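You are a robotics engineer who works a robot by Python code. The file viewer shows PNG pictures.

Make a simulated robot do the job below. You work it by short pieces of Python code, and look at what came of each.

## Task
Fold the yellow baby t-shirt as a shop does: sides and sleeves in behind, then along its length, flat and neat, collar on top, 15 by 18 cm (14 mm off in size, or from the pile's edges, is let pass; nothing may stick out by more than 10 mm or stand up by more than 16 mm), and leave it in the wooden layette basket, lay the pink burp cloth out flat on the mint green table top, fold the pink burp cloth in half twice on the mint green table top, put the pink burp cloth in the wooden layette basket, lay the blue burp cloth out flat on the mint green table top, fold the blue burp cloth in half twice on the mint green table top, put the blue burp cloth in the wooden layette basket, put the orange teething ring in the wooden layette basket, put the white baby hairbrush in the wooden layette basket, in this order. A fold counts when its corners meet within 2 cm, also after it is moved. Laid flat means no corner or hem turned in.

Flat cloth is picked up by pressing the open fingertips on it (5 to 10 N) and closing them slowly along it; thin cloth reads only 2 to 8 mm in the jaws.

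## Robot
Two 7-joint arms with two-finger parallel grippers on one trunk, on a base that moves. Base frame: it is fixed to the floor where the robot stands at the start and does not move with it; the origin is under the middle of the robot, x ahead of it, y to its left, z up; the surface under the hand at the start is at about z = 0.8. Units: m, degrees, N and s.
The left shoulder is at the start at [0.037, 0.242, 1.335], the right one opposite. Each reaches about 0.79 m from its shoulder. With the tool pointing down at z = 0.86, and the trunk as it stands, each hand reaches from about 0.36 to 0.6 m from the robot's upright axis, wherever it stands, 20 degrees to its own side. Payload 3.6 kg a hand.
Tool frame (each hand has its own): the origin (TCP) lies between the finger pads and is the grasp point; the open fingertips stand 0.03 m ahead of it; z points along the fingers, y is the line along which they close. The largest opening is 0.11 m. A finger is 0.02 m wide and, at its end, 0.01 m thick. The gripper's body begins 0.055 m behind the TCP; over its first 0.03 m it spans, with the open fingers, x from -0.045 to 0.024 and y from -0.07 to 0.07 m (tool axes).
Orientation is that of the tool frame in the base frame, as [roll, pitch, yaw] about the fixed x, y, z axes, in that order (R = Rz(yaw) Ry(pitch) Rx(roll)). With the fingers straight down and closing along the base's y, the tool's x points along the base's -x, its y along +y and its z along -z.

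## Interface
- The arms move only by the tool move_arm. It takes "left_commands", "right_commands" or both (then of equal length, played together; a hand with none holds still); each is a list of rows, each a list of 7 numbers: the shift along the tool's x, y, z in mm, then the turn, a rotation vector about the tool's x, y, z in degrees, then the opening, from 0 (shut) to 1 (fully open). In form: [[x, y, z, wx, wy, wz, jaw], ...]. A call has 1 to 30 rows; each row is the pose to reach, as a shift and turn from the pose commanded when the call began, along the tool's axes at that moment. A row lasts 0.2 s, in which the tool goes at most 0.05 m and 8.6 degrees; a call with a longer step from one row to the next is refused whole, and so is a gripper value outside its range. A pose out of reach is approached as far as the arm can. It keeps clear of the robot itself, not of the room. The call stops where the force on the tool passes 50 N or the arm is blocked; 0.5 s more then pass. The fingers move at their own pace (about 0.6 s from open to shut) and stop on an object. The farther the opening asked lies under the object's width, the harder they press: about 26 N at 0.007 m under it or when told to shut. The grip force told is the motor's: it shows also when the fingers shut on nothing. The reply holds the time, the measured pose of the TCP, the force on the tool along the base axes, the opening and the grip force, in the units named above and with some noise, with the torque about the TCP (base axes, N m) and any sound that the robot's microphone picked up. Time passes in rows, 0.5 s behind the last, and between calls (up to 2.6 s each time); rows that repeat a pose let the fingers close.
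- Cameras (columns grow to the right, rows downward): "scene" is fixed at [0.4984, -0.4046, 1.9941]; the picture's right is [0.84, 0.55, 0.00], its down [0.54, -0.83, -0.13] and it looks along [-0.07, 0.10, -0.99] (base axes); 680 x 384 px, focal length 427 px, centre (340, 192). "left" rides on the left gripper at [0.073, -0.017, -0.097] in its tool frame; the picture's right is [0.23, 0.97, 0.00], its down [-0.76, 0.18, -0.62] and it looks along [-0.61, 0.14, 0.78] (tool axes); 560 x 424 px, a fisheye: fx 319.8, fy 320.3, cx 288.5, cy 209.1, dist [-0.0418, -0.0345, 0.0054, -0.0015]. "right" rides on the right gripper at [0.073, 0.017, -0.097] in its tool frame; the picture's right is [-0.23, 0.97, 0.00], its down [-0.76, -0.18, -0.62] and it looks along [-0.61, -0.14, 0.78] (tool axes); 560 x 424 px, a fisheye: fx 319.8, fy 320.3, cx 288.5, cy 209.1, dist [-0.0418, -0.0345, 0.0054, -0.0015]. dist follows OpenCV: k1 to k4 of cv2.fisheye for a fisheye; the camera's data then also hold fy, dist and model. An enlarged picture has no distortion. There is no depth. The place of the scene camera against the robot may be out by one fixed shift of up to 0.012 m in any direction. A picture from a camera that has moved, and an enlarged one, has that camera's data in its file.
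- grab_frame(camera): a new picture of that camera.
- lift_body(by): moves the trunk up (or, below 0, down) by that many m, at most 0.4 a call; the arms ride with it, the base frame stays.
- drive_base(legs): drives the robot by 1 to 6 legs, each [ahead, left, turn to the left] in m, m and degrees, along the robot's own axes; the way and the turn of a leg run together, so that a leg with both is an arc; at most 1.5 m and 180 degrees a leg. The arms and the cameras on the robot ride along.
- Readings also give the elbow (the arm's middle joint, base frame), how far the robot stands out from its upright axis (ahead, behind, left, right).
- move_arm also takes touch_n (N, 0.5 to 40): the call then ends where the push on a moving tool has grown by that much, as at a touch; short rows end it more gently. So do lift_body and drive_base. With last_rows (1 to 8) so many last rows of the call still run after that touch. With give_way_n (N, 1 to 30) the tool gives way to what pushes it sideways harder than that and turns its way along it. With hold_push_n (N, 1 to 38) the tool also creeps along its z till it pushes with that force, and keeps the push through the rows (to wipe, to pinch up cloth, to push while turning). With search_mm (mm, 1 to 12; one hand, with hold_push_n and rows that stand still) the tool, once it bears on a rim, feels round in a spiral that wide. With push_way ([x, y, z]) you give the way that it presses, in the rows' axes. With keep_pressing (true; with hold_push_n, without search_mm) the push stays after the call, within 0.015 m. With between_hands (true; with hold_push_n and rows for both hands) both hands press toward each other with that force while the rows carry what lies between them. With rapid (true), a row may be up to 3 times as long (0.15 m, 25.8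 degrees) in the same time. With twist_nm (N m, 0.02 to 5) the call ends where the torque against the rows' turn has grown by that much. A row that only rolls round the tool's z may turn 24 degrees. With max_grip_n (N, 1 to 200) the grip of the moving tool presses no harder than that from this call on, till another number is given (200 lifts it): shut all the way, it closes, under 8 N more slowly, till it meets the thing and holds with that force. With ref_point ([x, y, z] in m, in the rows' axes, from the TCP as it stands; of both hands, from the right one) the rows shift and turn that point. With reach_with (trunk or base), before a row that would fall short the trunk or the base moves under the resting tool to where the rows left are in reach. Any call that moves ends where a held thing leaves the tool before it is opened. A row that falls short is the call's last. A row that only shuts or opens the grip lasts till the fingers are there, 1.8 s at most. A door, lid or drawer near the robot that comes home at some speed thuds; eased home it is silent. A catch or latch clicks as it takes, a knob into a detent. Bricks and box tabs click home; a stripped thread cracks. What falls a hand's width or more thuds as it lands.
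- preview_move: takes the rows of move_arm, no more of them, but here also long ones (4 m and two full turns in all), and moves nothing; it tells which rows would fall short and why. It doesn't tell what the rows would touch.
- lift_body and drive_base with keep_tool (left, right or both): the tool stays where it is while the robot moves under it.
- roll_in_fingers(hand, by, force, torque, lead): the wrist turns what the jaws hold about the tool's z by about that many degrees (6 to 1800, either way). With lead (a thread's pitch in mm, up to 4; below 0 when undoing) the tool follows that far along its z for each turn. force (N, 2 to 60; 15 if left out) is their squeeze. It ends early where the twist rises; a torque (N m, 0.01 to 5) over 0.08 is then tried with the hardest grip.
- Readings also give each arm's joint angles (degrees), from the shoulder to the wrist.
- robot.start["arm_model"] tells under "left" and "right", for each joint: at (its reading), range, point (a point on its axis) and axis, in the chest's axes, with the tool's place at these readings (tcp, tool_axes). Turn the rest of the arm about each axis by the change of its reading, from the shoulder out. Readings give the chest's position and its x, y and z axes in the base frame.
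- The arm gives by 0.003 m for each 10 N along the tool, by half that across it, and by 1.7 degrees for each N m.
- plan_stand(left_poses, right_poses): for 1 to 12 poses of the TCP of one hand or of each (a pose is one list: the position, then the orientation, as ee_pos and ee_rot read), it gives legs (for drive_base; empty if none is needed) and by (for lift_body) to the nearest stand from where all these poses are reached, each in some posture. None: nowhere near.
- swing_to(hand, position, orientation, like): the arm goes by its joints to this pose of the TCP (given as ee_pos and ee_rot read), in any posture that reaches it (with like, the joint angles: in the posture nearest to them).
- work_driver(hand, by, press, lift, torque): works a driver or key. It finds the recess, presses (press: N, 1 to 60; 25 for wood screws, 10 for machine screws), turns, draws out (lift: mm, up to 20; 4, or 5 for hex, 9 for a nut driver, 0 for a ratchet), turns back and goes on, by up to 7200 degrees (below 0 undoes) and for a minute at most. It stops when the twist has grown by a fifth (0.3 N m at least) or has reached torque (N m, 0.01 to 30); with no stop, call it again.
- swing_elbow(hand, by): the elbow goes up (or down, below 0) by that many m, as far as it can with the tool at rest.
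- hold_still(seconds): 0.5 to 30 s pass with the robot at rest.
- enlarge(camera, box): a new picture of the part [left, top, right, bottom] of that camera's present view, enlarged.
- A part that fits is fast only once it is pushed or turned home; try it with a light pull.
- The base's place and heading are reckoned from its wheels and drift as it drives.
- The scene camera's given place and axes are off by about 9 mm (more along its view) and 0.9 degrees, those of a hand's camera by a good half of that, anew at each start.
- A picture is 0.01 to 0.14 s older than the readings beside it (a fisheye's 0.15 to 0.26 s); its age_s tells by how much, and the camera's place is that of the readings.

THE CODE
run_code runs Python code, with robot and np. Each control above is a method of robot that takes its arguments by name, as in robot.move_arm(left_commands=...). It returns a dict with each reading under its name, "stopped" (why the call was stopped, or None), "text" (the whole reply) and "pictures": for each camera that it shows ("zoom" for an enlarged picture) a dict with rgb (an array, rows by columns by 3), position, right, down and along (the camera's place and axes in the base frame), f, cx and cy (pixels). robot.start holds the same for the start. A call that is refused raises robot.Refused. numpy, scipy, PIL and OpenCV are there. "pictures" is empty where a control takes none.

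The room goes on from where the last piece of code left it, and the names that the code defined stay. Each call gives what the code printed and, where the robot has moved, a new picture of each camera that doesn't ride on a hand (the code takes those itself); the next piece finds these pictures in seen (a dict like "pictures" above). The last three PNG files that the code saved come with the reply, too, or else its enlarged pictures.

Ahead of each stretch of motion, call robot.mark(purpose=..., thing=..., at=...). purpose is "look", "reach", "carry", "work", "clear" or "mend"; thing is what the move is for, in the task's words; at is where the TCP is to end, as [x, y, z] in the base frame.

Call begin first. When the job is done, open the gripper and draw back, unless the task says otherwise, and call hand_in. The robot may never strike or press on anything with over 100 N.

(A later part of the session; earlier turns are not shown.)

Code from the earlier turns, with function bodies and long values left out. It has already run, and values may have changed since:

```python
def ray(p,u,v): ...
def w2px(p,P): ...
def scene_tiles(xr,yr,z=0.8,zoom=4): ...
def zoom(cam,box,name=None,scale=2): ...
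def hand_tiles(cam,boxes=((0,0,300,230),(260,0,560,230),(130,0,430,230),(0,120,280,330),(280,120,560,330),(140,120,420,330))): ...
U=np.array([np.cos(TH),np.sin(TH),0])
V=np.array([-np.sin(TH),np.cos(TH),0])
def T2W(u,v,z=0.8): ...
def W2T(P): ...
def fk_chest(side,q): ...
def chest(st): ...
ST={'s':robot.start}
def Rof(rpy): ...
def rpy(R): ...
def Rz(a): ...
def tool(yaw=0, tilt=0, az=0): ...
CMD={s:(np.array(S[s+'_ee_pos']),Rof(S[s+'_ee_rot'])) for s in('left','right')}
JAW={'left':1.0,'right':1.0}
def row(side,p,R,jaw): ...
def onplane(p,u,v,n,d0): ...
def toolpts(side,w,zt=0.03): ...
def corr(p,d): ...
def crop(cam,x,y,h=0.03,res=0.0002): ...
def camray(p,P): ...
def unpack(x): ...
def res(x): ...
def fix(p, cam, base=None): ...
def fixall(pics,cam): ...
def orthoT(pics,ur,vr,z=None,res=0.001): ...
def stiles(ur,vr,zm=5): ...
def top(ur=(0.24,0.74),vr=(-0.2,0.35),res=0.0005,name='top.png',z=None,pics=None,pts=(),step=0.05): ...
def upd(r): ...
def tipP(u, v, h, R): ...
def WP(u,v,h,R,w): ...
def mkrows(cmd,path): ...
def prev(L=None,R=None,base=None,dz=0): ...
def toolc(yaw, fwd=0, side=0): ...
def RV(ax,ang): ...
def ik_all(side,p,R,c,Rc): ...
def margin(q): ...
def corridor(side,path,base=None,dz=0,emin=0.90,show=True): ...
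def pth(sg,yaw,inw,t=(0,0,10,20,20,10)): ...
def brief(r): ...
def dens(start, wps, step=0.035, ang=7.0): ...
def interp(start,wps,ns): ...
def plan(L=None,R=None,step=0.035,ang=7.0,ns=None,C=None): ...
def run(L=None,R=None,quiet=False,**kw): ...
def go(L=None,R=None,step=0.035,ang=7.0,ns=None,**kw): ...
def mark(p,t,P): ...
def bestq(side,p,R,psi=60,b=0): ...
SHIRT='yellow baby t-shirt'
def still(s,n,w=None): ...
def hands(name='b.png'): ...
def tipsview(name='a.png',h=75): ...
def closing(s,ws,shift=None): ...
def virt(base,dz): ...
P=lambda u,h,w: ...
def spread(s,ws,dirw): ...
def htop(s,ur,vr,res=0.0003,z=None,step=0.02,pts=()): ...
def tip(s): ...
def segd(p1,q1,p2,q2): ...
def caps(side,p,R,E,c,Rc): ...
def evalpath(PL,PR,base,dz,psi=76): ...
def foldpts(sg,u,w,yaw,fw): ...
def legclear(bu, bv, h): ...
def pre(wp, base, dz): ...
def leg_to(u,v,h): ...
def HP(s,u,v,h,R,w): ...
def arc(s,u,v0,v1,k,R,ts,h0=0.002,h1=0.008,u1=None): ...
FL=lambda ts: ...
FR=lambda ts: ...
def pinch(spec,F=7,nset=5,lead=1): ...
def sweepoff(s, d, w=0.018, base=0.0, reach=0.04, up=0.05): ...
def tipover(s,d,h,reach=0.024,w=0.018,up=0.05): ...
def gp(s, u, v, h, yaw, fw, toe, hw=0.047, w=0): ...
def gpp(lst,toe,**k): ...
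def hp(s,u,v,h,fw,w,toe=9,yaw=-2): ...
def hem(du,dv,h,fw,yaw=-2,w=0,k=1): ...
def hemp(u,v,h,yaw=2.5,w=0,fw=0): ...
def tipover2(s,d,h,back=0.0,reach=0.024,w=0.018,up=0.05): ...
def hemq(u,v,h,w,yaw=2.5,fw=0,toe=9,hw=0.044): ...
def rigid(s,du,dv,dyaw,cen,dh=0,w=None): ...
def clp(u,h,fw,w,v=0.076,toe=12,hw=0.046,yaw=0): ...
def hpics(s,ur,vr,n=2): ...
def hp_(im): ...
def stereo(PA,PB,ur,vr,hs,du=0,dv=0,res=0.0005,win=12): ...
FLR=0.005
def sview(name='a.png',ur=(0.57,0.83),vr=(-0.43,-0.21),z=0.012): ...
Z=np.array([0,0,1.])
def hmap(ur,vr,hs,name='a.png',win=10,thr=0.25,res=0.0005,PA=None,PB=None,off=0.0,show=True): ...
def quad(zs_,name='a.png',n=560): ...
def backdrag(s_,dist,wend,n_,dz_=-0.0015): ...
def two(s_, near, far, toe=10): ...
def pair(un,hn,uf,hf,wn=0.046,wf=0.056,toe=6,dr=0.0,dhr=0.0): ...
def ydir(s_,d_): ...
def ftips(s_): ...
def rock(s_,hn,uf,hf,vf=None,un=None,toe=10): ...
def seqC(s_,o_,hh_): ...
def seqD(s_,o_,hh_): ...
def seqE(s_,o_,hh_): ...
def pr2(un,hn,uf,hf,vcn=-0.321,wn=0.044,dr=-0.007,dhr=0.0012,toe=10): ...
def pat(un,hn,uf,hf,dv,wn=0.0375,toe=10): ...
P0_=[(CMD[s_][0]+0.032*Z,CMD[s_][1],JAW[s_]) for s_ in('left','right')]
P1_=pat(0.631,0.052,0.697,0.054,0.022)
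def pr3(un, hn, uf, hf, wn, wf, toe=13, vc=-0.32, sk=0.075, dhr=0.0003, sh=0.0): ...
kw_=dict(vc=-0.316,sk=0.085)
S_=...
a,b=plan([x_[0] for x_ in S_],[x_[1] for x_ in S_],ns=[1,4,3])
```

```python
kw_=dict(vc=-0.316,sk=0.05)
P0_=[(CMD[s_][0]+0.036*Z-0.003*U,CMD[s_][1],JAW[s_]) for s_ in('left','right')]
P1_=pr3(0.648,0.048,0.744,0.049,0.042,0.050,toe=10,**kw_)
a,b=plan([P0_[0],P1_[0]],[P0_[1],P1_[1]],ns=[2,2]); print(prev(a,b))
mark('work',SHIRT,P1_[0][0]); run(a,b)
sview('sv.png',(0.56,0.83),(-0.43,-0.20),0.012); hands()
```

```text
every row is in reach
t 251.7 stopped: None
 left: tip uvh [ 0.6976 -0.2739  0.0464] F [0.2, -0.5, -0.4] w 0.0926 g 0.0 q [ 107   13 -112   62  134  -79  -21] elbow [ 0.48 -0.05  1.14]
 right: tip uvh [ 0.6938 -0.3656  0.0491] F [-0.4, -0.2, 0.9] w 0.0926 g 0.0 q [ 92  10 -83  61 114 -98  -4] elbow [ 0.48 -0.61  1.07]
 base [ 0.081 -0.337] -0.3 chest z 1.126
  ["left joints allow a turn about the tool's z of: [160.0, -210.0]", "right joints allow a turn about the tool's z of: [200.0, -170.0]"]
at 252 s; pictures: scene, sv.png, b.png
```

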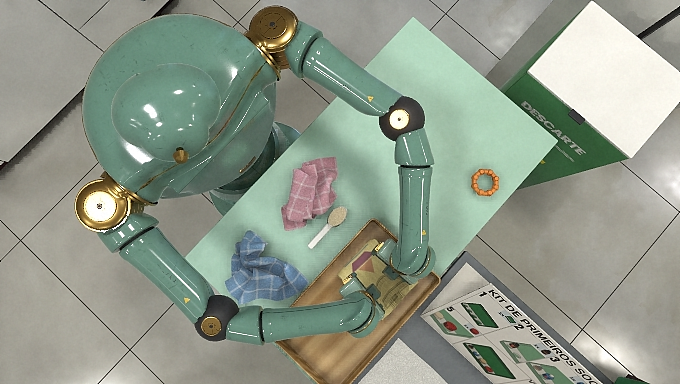

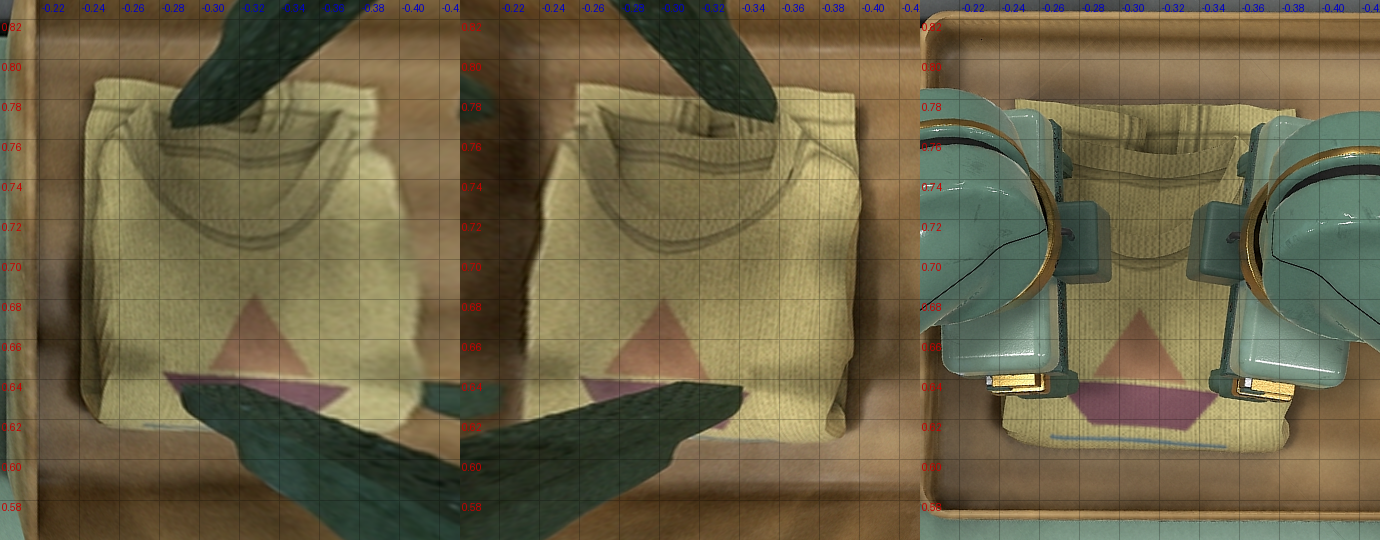

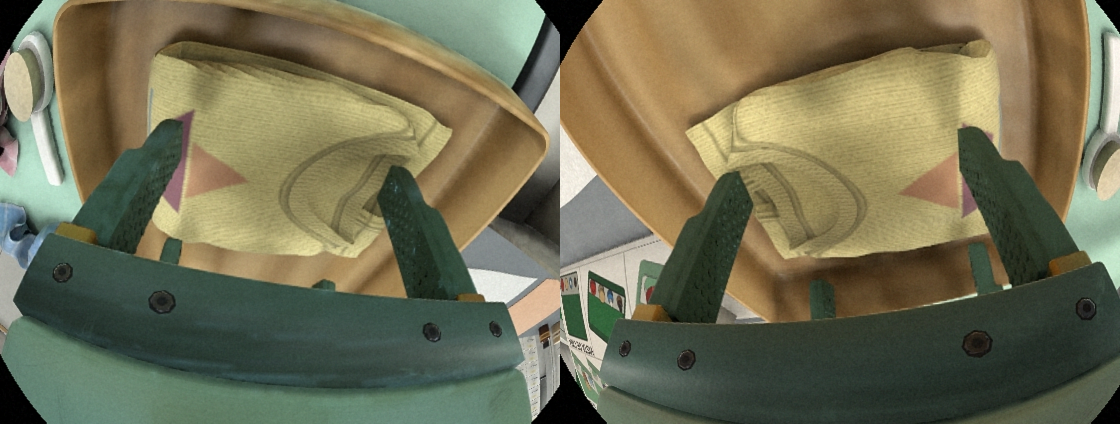

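```python
S_=[pr3(0.647,0.020,0.743,0.020,0.042,0.050,toe=10,dhr=-0.0012,**kw_),pr3(0.647,0.0071,0.743,0.0078,0.042,0.050,toe=10,dhr=-0.0012,**kw_)]
a,b=plan([x_[0] for x_ in S_],[x_[1] for x_ in S_],ns=[2,2])
mark('work',SHIRT,S_[-1][0][0]); run(a,b); print(ST['s']['left_ft_torque'],ST['s']['right_ft_torque'])
sview('a.png',(0.56,0.83),(-0.43,-0.20),0.012)
S_=[pr3(0.647,0.0069,0.743,0.0074,0.042,0.050,toe=10,dhr=-0.0012,**kw_),pr3(0.643,0.0069,0.756,0.0074,0.042,0.051,toe=10,dhr=-0.0012,**kw_)]
a,b=plan([x_[0] for x_ in S_],[x_[1] for x_ in S_],ns=[1,4]); run(a,b); print(ST['s']['left_ft_torque'],ST['s']['right_ft_torque'])
sview('sv.png',(0.56,0.83),(-0.43,-0.20),0.012); hands()
```

```text
t 252.9 stopped: None
 left: tip uvh [ 0.6977 -0.2734  0.0095] F [0.2, -0.3, 4.1] w 0.0925 g 0.0 q [ 103   12 -112   60  130  -75  -23] elbow [ 0.48 -0.06  1.11]
 right: tip uvh [ 0.6925 -0.3655  0.0103] F [0.2, -0.6, 6.3] w 0.0924 g 0.2 q [ 89   9 -85  58 111 -93  -7] elbow [ 0.48 -0.6   1.06]
 base [ 0.081 -0.337] -0.3 chest z 1.1263
  ["left joints allow a turn about the tool's z of: [160.0, -210.0]", "right joints allow a turn about the tool's z of: [200.0, -170.0]"]
[0.07, 0.2, -0.02] [0.05, 0.22, 0.01]
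t 254.2 stopped: None
 left: tip uvh [ 0.7003 -0.274   0.0084] F [0.0, -0.1, 5.4] w 0.1092 g 0.3 q [ 102   12 -112   58  131  -76  -24] elbow [ 0.48 -0.06  1.11]
 right: tip uvh [ 0.696  -0.3666  0.0093] F [0.3, -0.3, 9.5] w 0.1096 g 0.0 q [ 89   8 -84  56 111 -93  -8] elbow [ 0.48 -0.6   1.06]
 base [ 0.081 -0.337] -0.3 chest z 1.1264
  ["left joints allow a turn about the tool's z of: [150.0, -210.0]", "right joints allow a turn about the tool's z of: [200.0, -160.0]"]
[0.08, 0.37, -0.02] [0.12, 0.42, -0.01]
at 254 s; pictures: scene, a.png, sv.png, b.png
```

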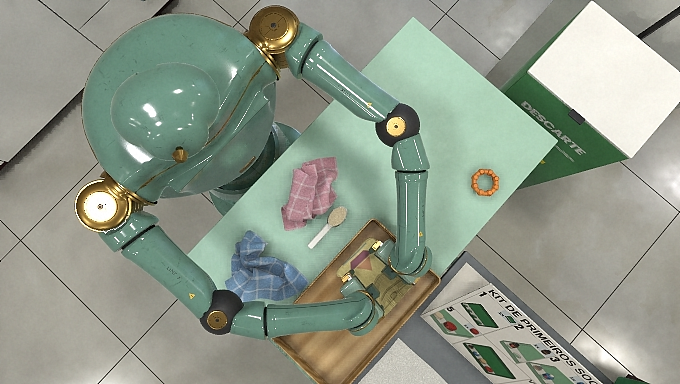

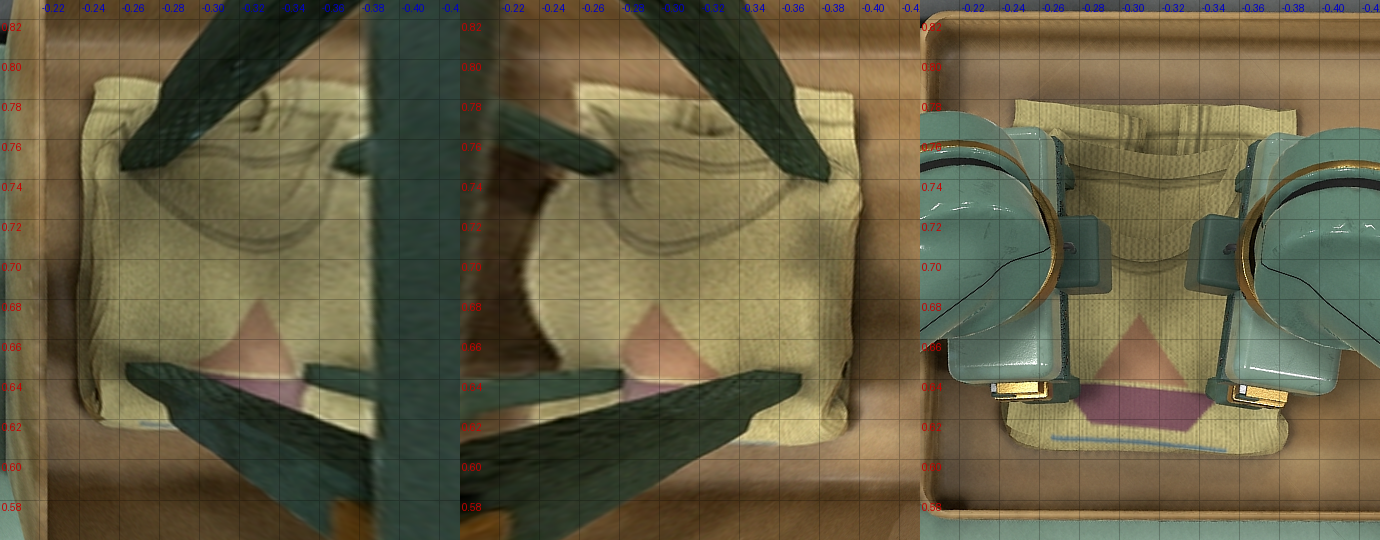

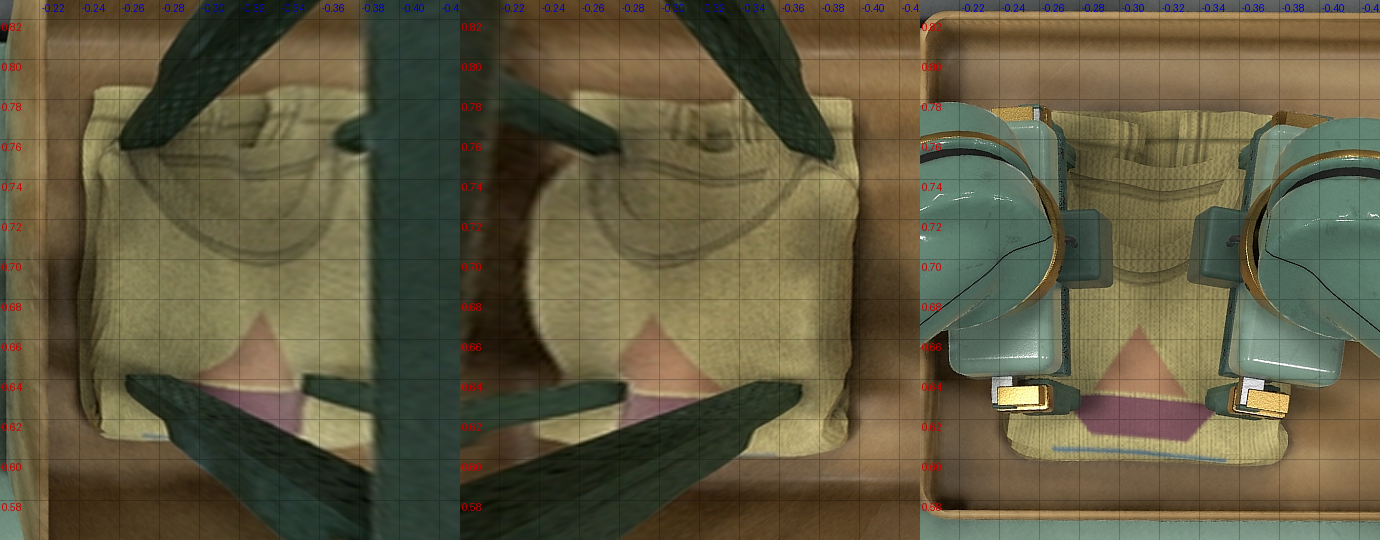

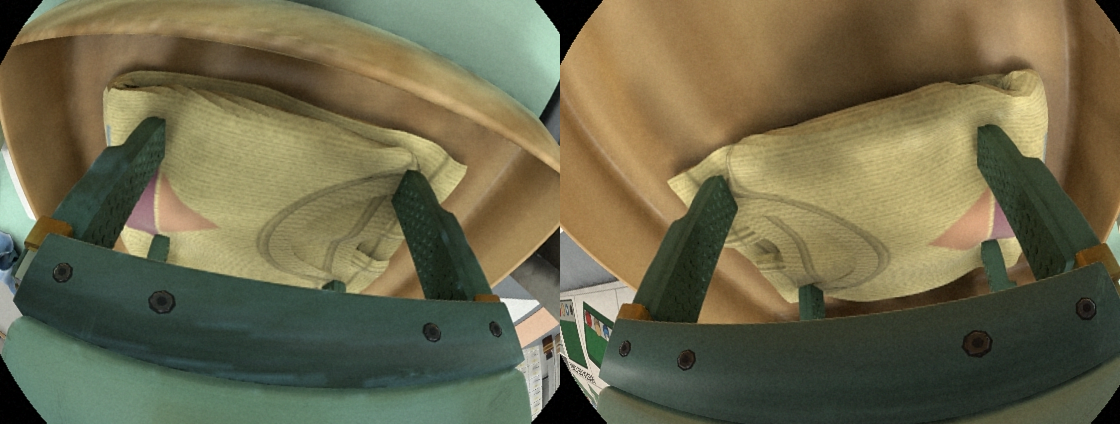

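```python
k2_=dict(toe=10,dhr=-0.0008,**kw_)
S_=[pr3(0.643,0.0072,0.750,0.016,0.042,0.051,**k2_),pr3(0.643,0.0072,0.738,0.016,0.042,0.050,**k2_),pr3(0.643,0.0066,0.738,0.0050,0.042,0.050,**k2_)]
a,b=plan([x_[0] for x_ in S_],[x_[1] for x_ in S_],ns=[1,1,3])
mark('work',SHIRT,S_[-1][0][0]); run(a,b)
def share(s_):
    r_=ST['s']; F_=np.array(r_[s_+'_ft_force'])-F0[s_]; T_=np.array(r_[s_+'_ft_torque'])-TQ0[s_]
    w_=r_[s_+'_width']/2+0.007; tv_=T_@V+0.03*(F_@U)
    return round((F_[2]+tv_/w_)/2,1),round((F_[2]-tv_/w_)/2,1)
F0={'left':np.array([0.2,-0.5,-0.4]),'right':np.array([-0.4,-0.2,0.9])}; TQ0={'left':np.zeros(3),'right':np.zeros(3)}
print(ST['s']['left_ft_torque'],ST['s']['right_ft_torque'],share('left'),share('right'))
```

```text
t 255.7 stopped: None
 left: tip uvh [ 0.6942 -0.2735  0.0076] F [0.9, -0.4, 8.3] w 0.0914 g 0.1 q [ 103   12 -113   60  132  -75  -24] elbow [ 0.48 -0.06  1.12]
 right: tip uvh [ 0.6894 -0.3654  0.0083] F [2.4, -1.4, 13.0] w 0.0914 g 0.1 q [ 89   9 -85  57 112 -93  -7] elbow [ 0.48 -0.6   1.05]
 base [ 0.081 -0.337] -0.3 chest z 1.1269
  ["left joints allow a turn about the tool's z of: [160.0, -210.0]", "right joints allow a turn about the tool's z of: [200.0, -160.0]"]
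[0.07, 0.08, 0.01] [0.13, 0.48, 0.01] (np.float64(5.4), np.float64(3.3)) (np.float64(11.6), np.float64(0.5))
at 256 s; pictures: scene
```

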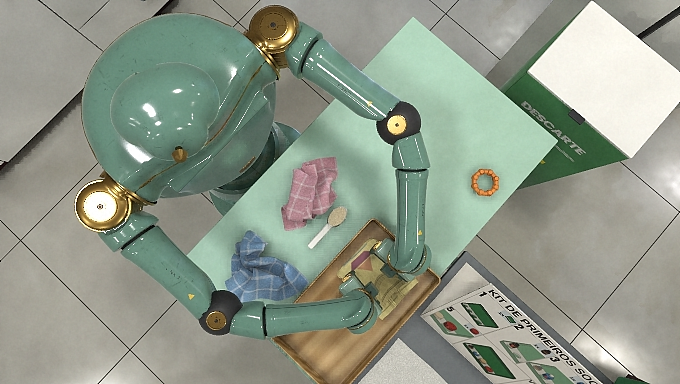

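```python
def pr4(un,uf,hL,hR,wf=0.050):
    return [pr3(un,hL[0],uf,hL[1],0.042,wf,toe=10,dhr=0,**kw_)[0],pr3(un,hR[0],uf,hR[1],0.042,wf,toe=10,dhr=0,**kw_)[1]]
hL_=(0.0066,0.0050); hR_=(0.0072,0.0034)
S_=[pr4(0.643,0.738,hL_,hR_),pr4(0.643,0.753,hL_,hR_,0.051)]
a,b=plan([x_[0] for x_ in S_],[x_[1] for x_ in S_],ns=[2,4]); run(a,b)
print(ST['s']['left_ft_torque'],ST['s']['right_ft_torque'],share('left'),share('right'))
sview('sv.png',(0.56,0.83),(-0.43,-0.20),0.012); hands()
```

```text
t 257.3 stopped: None
 left: tip uvh [ 0.6985 -0.2734  0.0069] F [-2.5, -0.4, 10.1] w 0.1064 g 0.1 q [ 102   11 -112   57  132  -77  -26] elbow [ 0.49 -0.06  1.11]
 right: tip uvh [ 0.6936 -0.3662  0.0071] F [-2.9, 0.3, 13.7] w 0.1062 g 0.6 q [ 89   7 -84  52 113 -95 -10] elbow [ 0.48 -0.59  1.05]
 base [ 0.081 -0.337] -0.3 chest z 1.127
  ["left joints allow a turn about the tool's z of: [150.0, -210.0]", "right joints allow a turn about the tool's z of: [190.0, -160.0]"]
[0.07, 0.25, -0.01] [0.18, 0.51, -0.05] (np.float64(6.7), np.float64(3.8)) (np.float64(10.2), np.float64(2.6))
at 257 s; pictures: scene, sv.png, b.png
```

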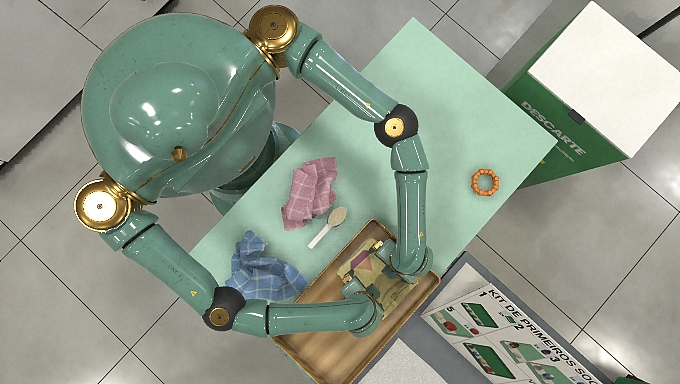

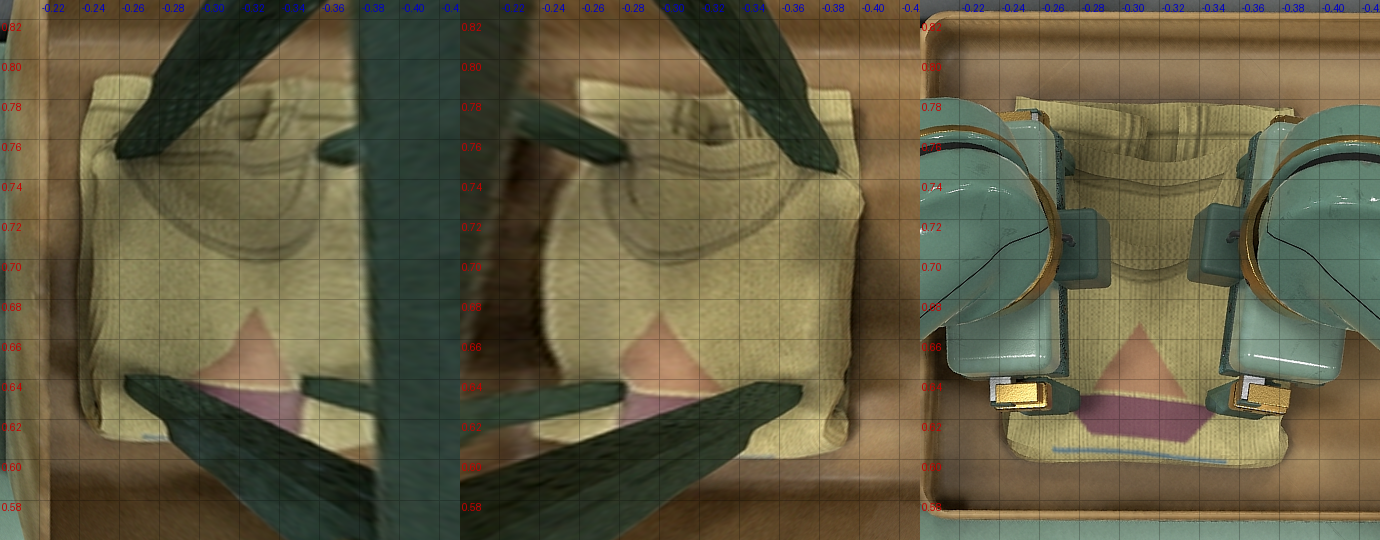

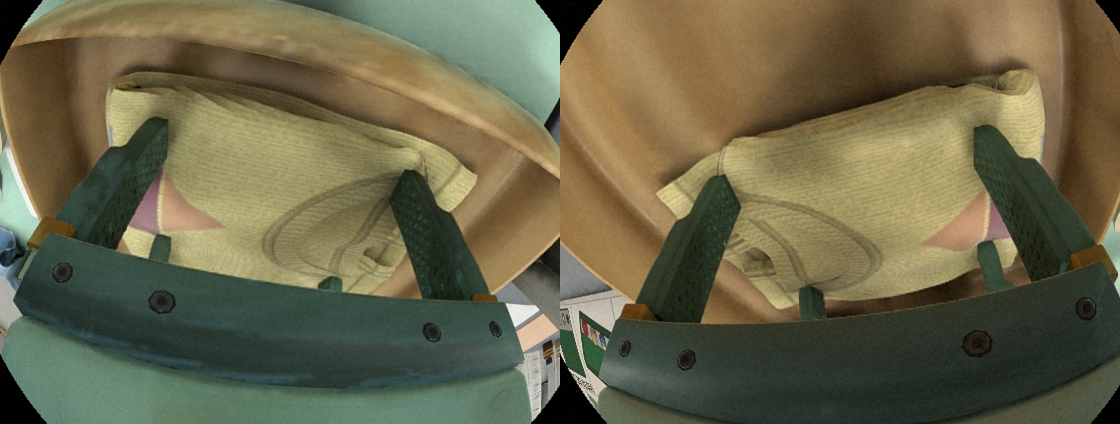

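```python
hL_=(0.0080,0.0062); hR_=(0.0090,0.0048)
S_=[pr4(0.643,0.753,hL_,hR_,0.051),pr4(0.633,0.743,hL_,hR_,0.051),pr4(0.634,0.744,(0.034,0.030),(0.034,0.030),0.051)]
kw2_=dict(vc=-0.3145,sk=0.03,toe=10,dhr=0.0)
S_.append(pr3(0.656,0.040,0.767,0.029,0.043,0.063,**kw2_))
a,b=plan([x_[0] for x_ in S_],[x_[1] for x_ in S_],ns=[1,2,2,2]); print(prev(a,b))
mark('work',SHIRT,S_[-1][0][0]); run(a,b)
sview('sv.png',(0.56,0.83),(-0.43,-0.20),0.008); hands()
```

```text
every row is in reach
!!  left off by 0.0052
!!  right off by 0.0055
t 259.3 stopped: None
 left: tip uvh [ 0.7148 -0.264   0.0298] F [0.1, -0.5, -0.2] w 0.1097 g 0.0 q [ 102    8 -110   46  141  -87  -22] elbow [ 0.49 -0.08  1.11]
 right: tip uvh [ 0.7124 -0.3707  0.0309] F [-0.3, -0.3, 0.8] w 0.1091 g 0.1 q [  92    3  -82   42  118 -100  -10] elbow [ 0.48 -0.57  1.07]
 base [ 0.081 -0.337] -0.3 chest z 1.1266
  ["left joints allow a turn about the tool's z of: [160.0, -200.0]", "right joints allow a turn about the tool's z of: [190.0, -160.0]"]
at 259 s; pictures: scene, sv.png, b.png
```

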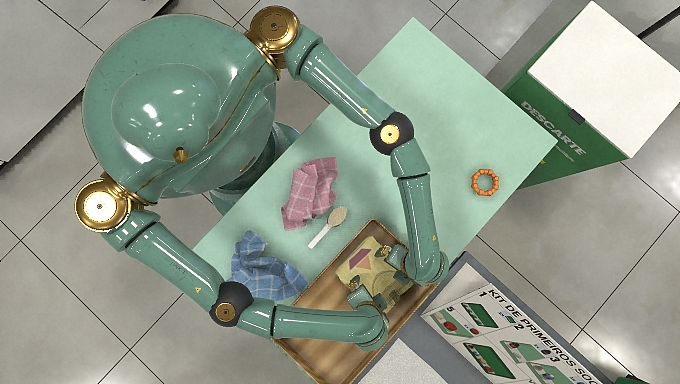

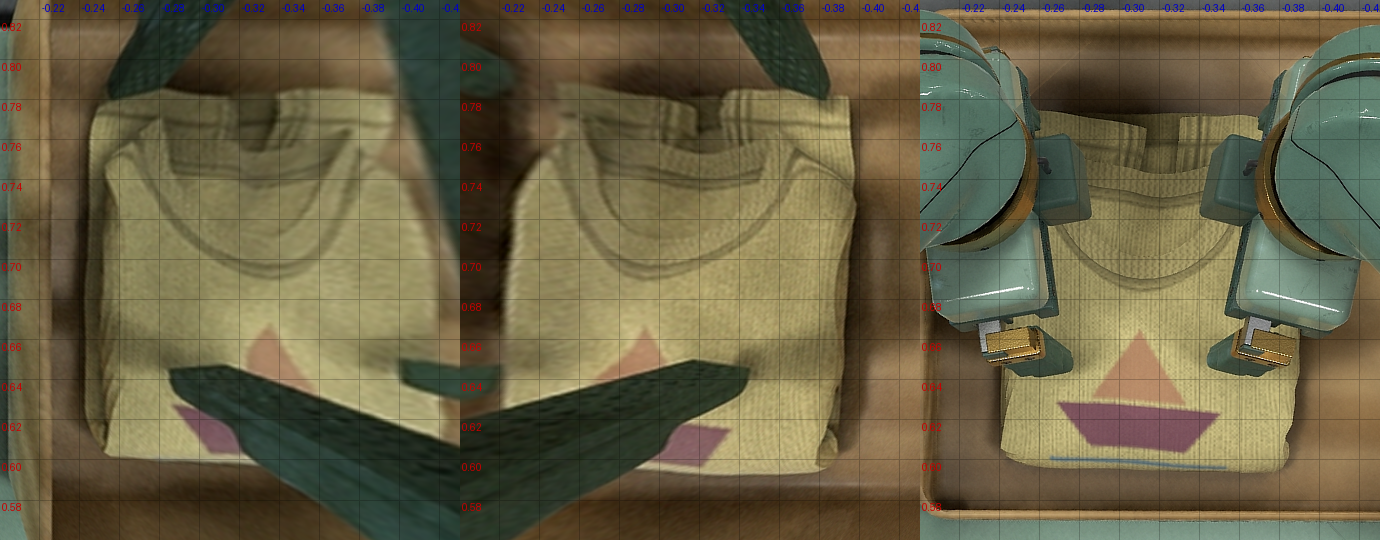

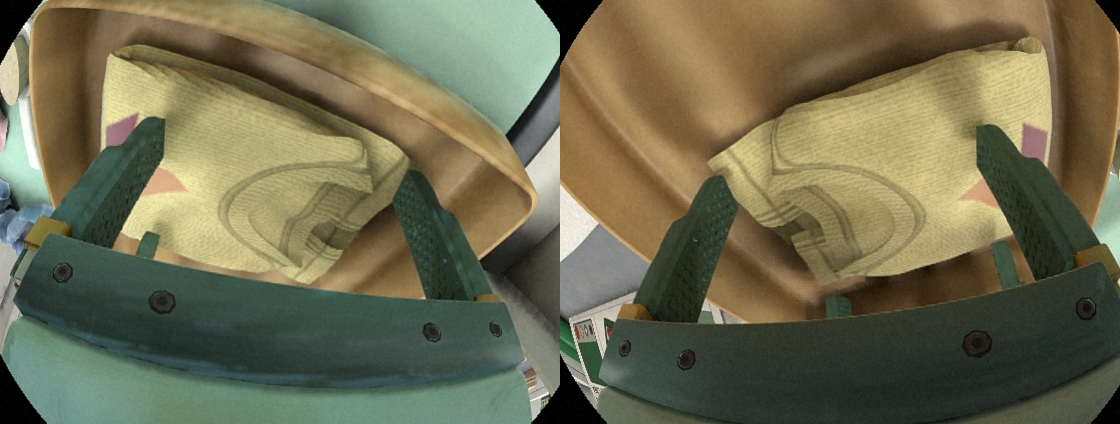

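```python
kw2_=dict(vc=-0.3165,sk=0.025,toe=10,dhr=0.0005)
S_=[pr3(0.662,0.0175,0.772,0.0060,0.043,0.064,**kw2_),pr3(0.662,0.0165,0.772,0.0022,0.043,0.064,**kw2_),pr3(0.683,0.0155,0.772,0.0024,0.047,0.064,**kw2_)]
a,b=plan([x_[0] for x_ in S_],[x_[1] for x_ in S_],ns=[2,2,5]); t_=prev(a,b); print(t_)
mark('work',SHIRT,S_[-1][0][0])
if t_.startswith('every'):
    run(a,b); print(ST['s']['left_ft_torque'],ST['s']['right_ft_torque'],share('left'),share('right'))
    sview('sv.png',(0.56,0.83),(-0.43,-0.20),0.008); hands()
```

```text
every row is in reach
t 262.4 stopped: None
 left: tip uvh [ 0.7296 -0.264   0.0095] F [-0.5, -0.1, 1.7] w 0.0859 g 0.1 q [  95   -1 -101   22  140  -97  -29] elbow [ 0.48 -0.13  1.08]
 right: tip uvh [ 0.7234 -0.3762  0.0104] F [-0.2, 0.1, 2.0] w 0.0862 g 0.0 q [  92  -10  -80   12  120 -101  -26] elbow [ 0.47 -0.5   1.07]
 base [ 0.081 -0.337] -0.3 chest z 1.1251
  ["left joints allow a turn about the tool's z of: [140.0, -200.0]", "right joints allow a turn about the tool's z of: [0.0, 0.0]"]
[0.02, -0.06, -0.01] [0.01, -0.07, -0.01] (np.float64(0.3), np.float64(1.8)) (np.float64(-0.1), np.float64(1.2))
at 262 s; pictures: scene, sv.png, b.png
```

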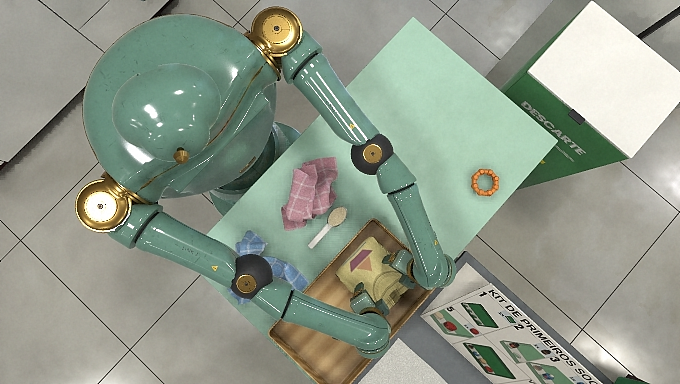

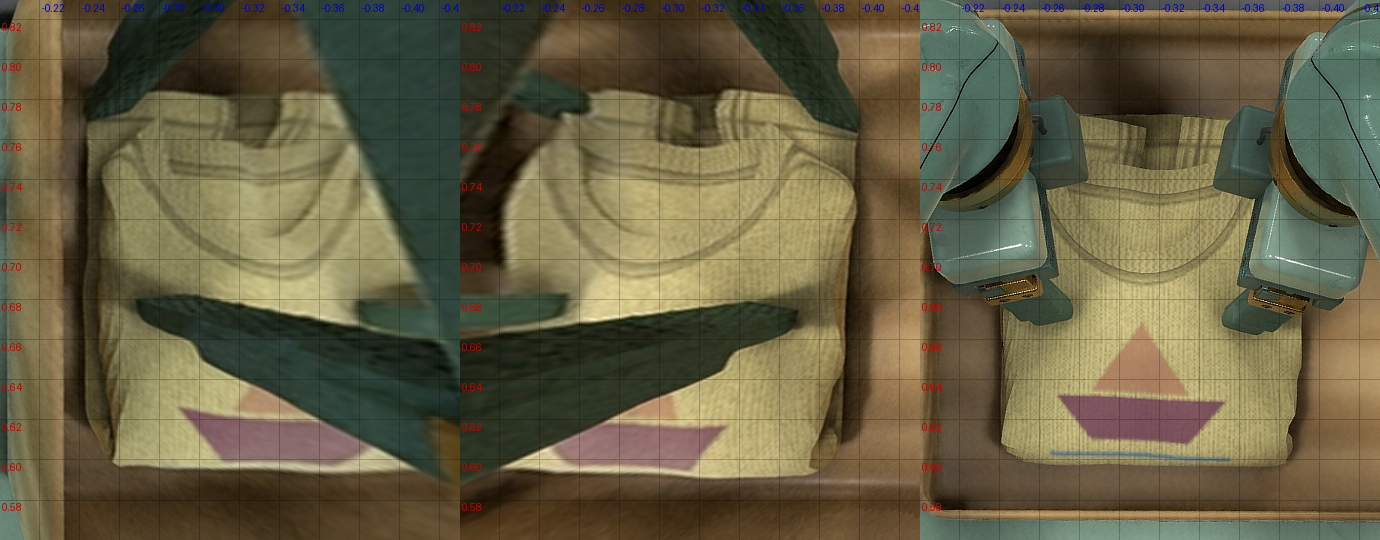

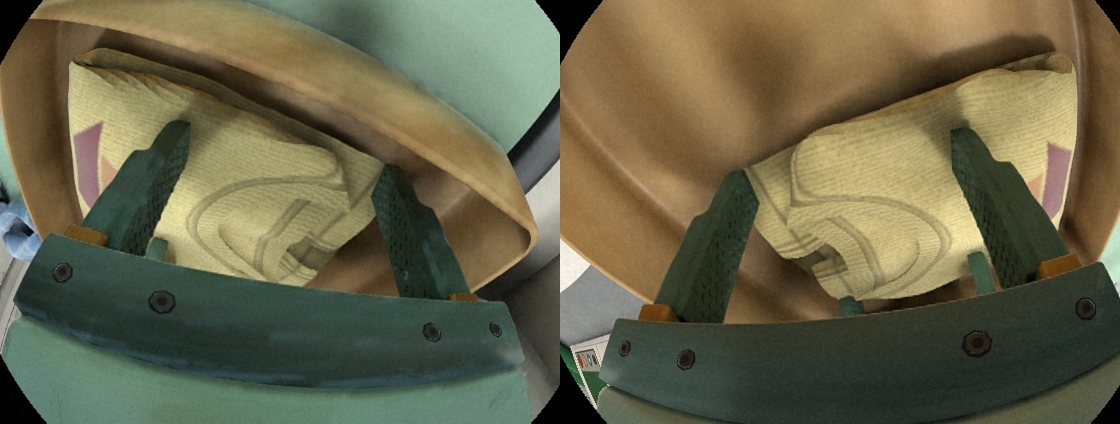

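```python
S_=[pr3(0.662,0.0195,0.772,0.0022,0.043,0.064,**kw2_),pr3(0.662,0.0110,0.772,0.0016,0.043,0.064,**kw2_),pr3(0.679,0.0110,0.772,0.0016,0.046,0.064,**kw2_)]
a,b=plan([x_[0] for x_ in S_],[x_[1] for x_ in S_],ns=[3,2,4]); t_=prev(a,b); print(t_)
if t_.startswith('every'):
    run(a,b); print(ST['s']['left_ft_torque'],ST['s']['right_ft_torque'],share('left'),share('right'))
    sview('sv.png',(0.56,0.83),(-0.43,-0.20),0.008); hands()
```

```text
every row is in reach
t 265.3 stopped: None
 left: tip uvh [ 0.7263 -0.2635  0.0071] F [-1.1, -0.7, 3.1] w 0.0901 g 0.1 q [  96    5 -102   37  135  -90  -24] elbow [ 0.49 -0.1   1.08]
 right: tip uvh [ 0.727  -0.3728  0.0084] F [-0.8, 0.0, 2.4] w 0.0905 g 0.6 q [ 91  -4 -81  25 118 -98 -20] elbow [ 0.47 -0.53  1.06]
 base [ 0.081 -0.337] -0.3 chest z 1.1244
  ["left joints allow a turn about the tool's z of: [150.0, -200.0]", "right joints allow a turn about the tool's z of: [190.0, -150.0]"]
[-0.02, -0.07, 0.0] [0.02, 0.01, -0.03] (np.float64(0.7), np.float64(2.8)) (np.float64(0.8), np.float64(0.7))
at 267 s; pictures: scene, sv.png, b.png
```

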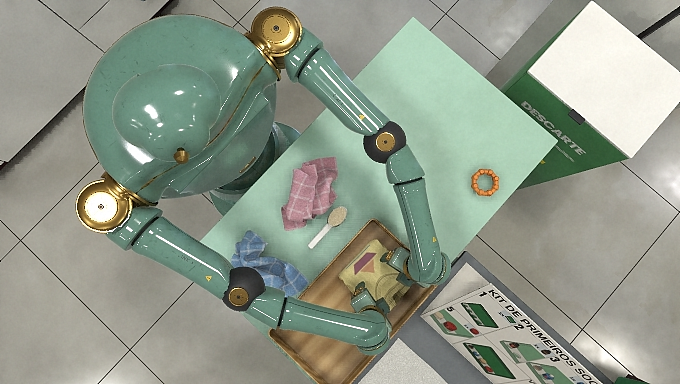

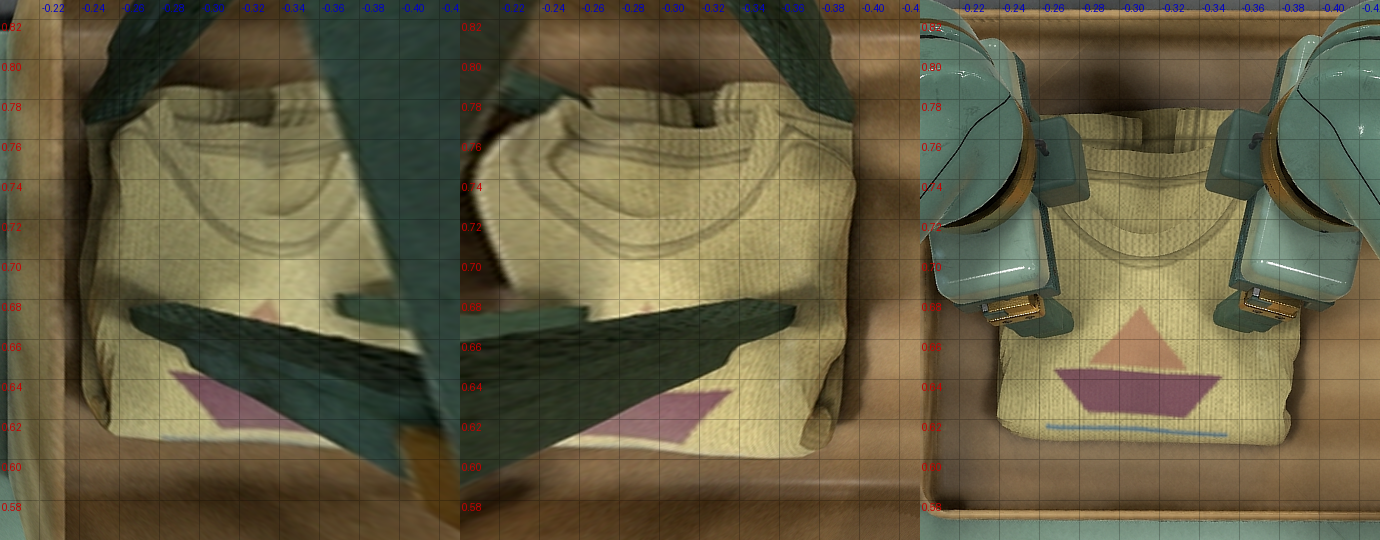

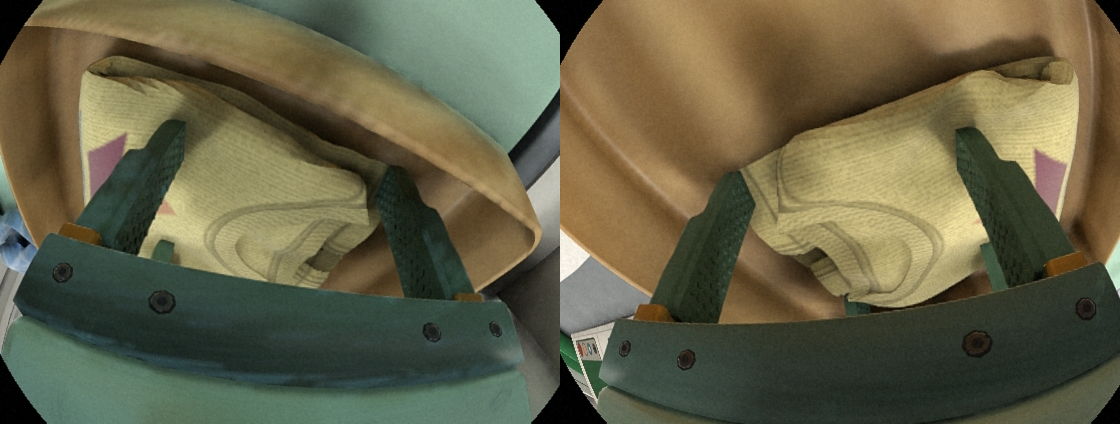

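```python
S_=[pr3(0.691,0.0115,0.772,0.0012,0.049,0.064,**kw2_)]
a,b=plan([x_[0] for x_ in S_],[x_[1] for x_ in S_],ns=[3]); t_=prev(a,b); print(t_)
if t_.startswith('every'):
    run(a,b); print(ST['s']['left_ft_torque'],ST['s']['right_ft_torque'],share('left'),share('right'))
    sview('sv.png',(0.56,0.83),(-0.43,-0.20),0.008); hands()
```

```text
every row is in reach
t 267.8 stopped: None
 left: tip uvh [ 0.7329 -0.2637  0.0074] F [-1.3, 0.4, 5.4] w 0.0769 g 0.1 q [  95   -1 -100   23  138  -96  -30] elbow [ 0.48 -0.13  1.08]
 right: tip uvh [ 0.7276 -0.3746  0.0086] F [-0.5, 0.3, 3.0] w 0.0776 g 0.0 q [ 92 -10 -81  13 120 -99 -26] elbow [ 0.47 -0.5   1.07]
 base [ 0.081 -0.337] -0.3 chest z 1.1244
  ["left joints allow a turn about the tool's z of: [140.0, -210.0]", "right joints allow a turn about the tool's z of: [200.0, -150.0]"]
[-0.02, -0.16, -0.01] [0.04, -0.08, -0.03] (np.float64(0.6), np.float64(5.2)) (np.float64(0.2), np.float64(1.9))
at 268 s; pictures: scene, sv.png, b.png
```

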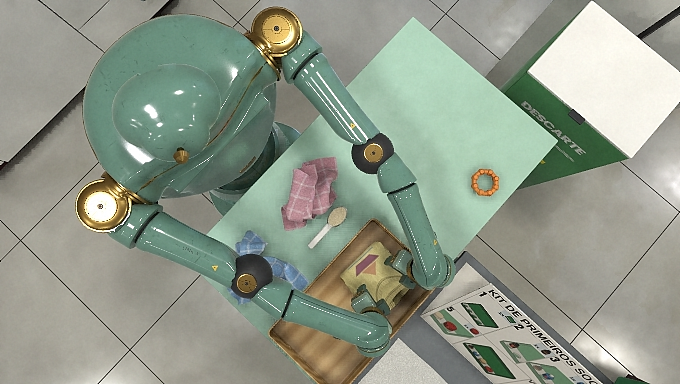

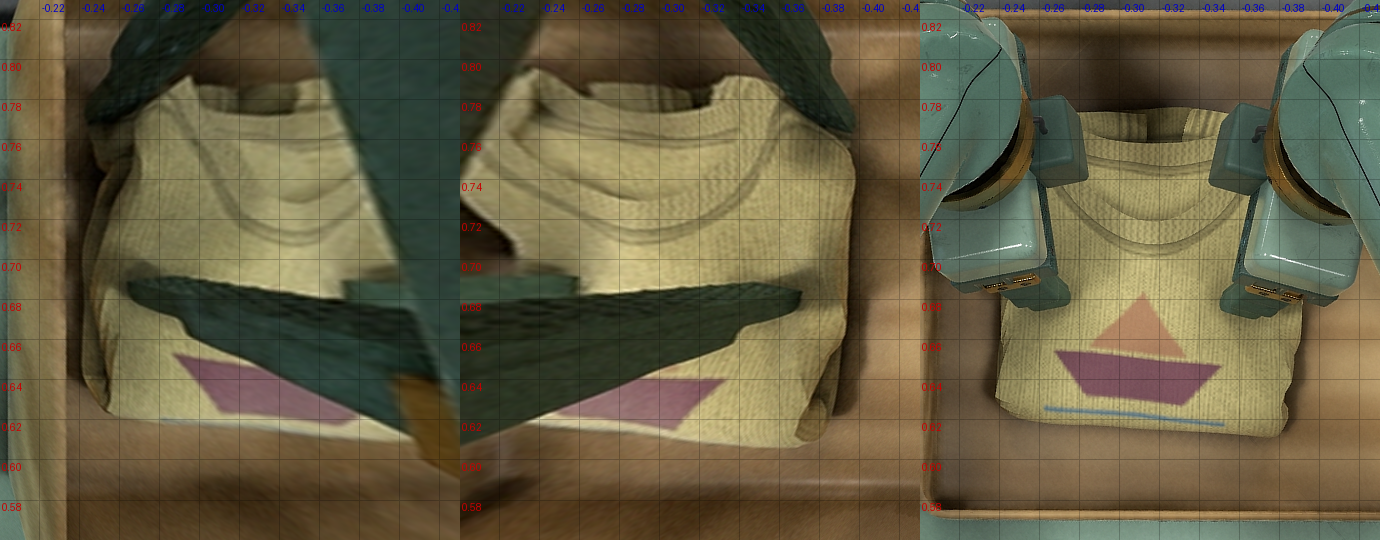

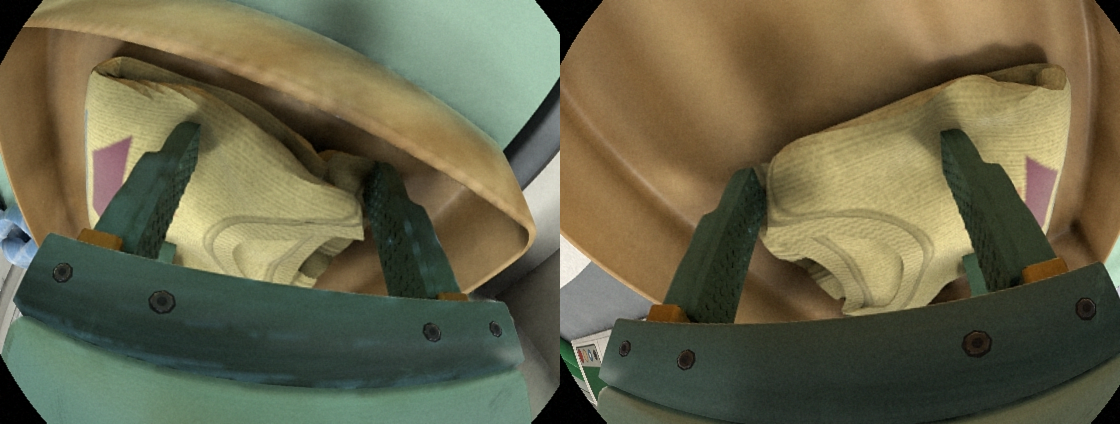

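```python
kw2_=dict(vc=-0.3165,sk=0.025,toe=10,dhr=0.0)
S_=[pr3(0.691,0.0100,0.775,0.014,0.049,0.066,**kw2_),pr3(0.691,0.0115,0.773,0.042,0.049,0.052,**kw2_)]
a,b=plan([x_[0] for x_ in S_],[x_[1] for x_ in S_],ns=[2,4]); t_=prev(a,b); print(t_)
mark('work',SHIRT,S_[-1][0][0])
if t_.startswith('every'):
    run(a,b); print(ST['s']['left_ft_torque'],ST['s']['right_ft_torque'],share('left'),share('right'))
    sview('sv.png',(0.56,0.83),(-0.43,-0.20),0.012); hands()
```

```text
every row is in reach
t 269.6 stopped: None
 left: tip uvh [ 0.7328 -0.269   0.0256] F [-0.5, -1.5, 2.0] w 0.0829 g 0.1 q [ 105   19 -112   76  101  -60  -13] elbow [ 0.48 -0.02  1.12]
 right: tip uvh [ 0.7302 -0.3697  0.0277] F [-1.5, 0.8, 3.1] w 0.0838 g 0.0 q [ 90  14 -87  72  89 -80  -5] elbow [ 0.47 -0.63  1.06]
 base [ 0.081 -0.337] -0.3 chest z 1.1258
  ["left joints allow a turn about the tool's z of: [160.0, -200.0]", "right joints allow a turn about the tool's z of: [170.0, -160.0]"]
[0.02, 0.15, 0.05] [0.0, 0.05, -0.04] (np.float64(2.6), np.float64(-0.2)) (np.float64(1.2), np.float64(1.0))
at 272 s; pictures: scene, sv.png, b.png
```

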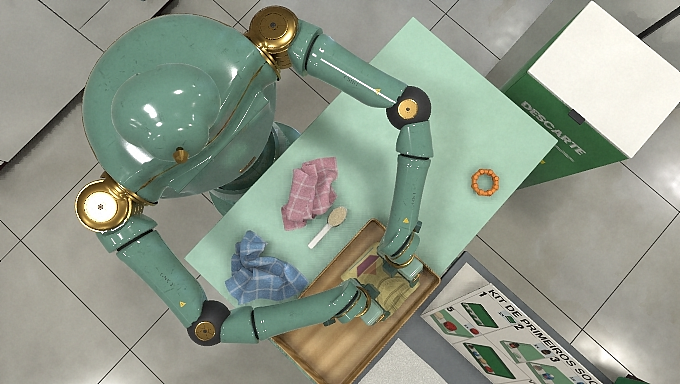

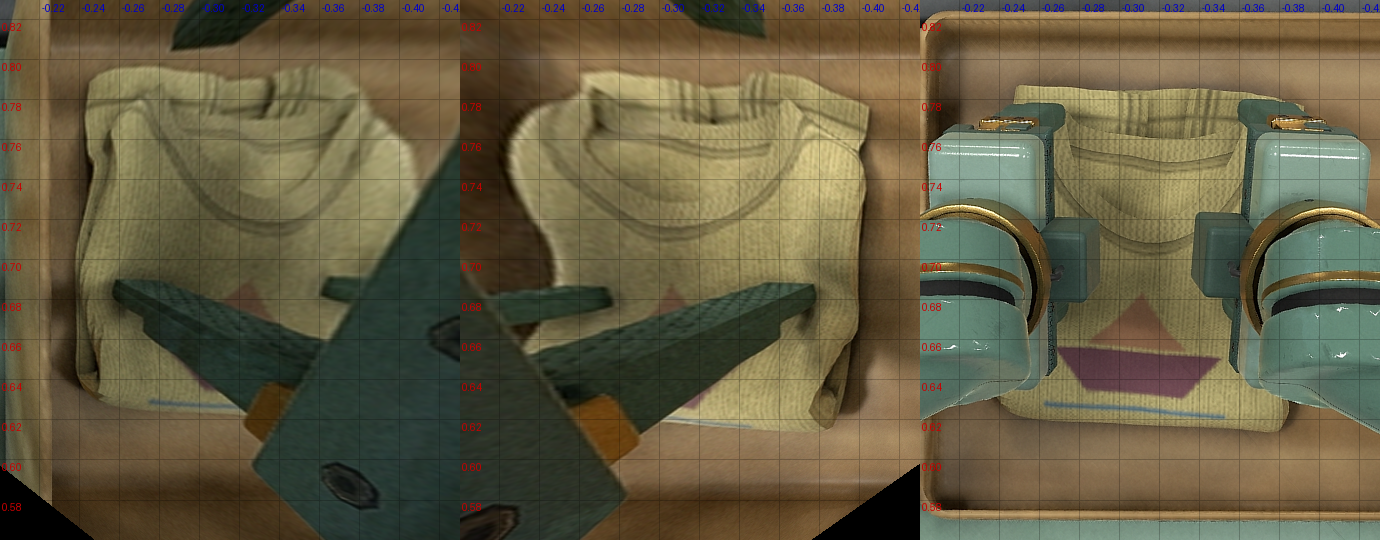

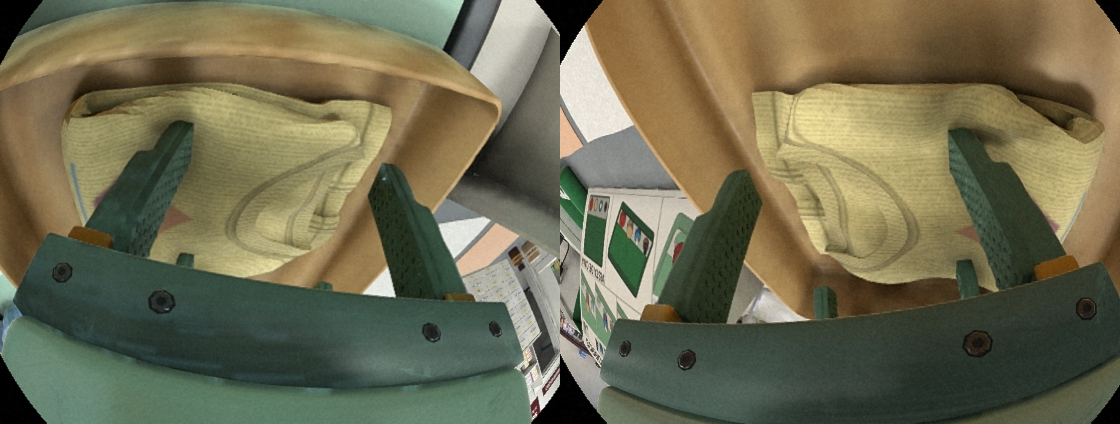

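```python
kw_=dict(vc=-0.3165,sk=0.045)
hL_=(0.0068,0.0050); hR_=(0.0078,0.0033)
S_=[pr4(0.686,0.770,(0.036,0.046),(0.036,0.046)),pr4(0.657,0.749,(0.034,0.040),(0.034,0.040)),pr4(0.660,0.751,(0.016,0.018),(0.017,0.017)),pr4(0.661,0.752,hL_,hR_),pr4(0.661,0.752,hL_,hR_),pr4(0.661,0.770,hL_,hR_,0.052)]
a,b=plan([x_[0] for x_ in S_],[x_[1] for x_ in S_],ns=[2,2,2,2,1,5]); t_=prev(a,b); print(t_)
mark('work',SHIRT,S_[-1][0][0])
if t_.startswith('every'):
    run(a[:9],b[:9]); print(share('left'),share('right'))
    sview('sv.png',(0.56,0.83),(-0.43,-0.20),0.012)
    REST=(a[9:],b[9:])
```

```text
every row is in reach
t 277.5 stopped: None
 left: tip uvh [ 0.7087 -0.2743  0.0082] F [-0.1, 0.4, 5.9] w 0.0878 g 0.1 q [  99   10 -105   53  129  -82  -24] elbow [ 0.49 -0.07  1.1 ]
 right: tip uvh [ 0.7042 -0.3662  0.0089] F [-0.6, -0.3, 5.6] w 0.0868 g 0.7 q [ 89   4 -82  47 113 -96 -12] elbow [ 0.48 -0.57  1.05]
 base [ 0.081 -0.337] -0.3 chest z 1.1259
  ["left joints allow a turn about the tool's z of: [150.0, -210.0]", "right joints allow a turn about the tool's z of: [200.0, -160.0]"]
(np.float64(3.5), np.float64(2.8)) (np.float64(3.1), np.float64(1.6))
at 278 s; pictures: scene, sv.png
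```

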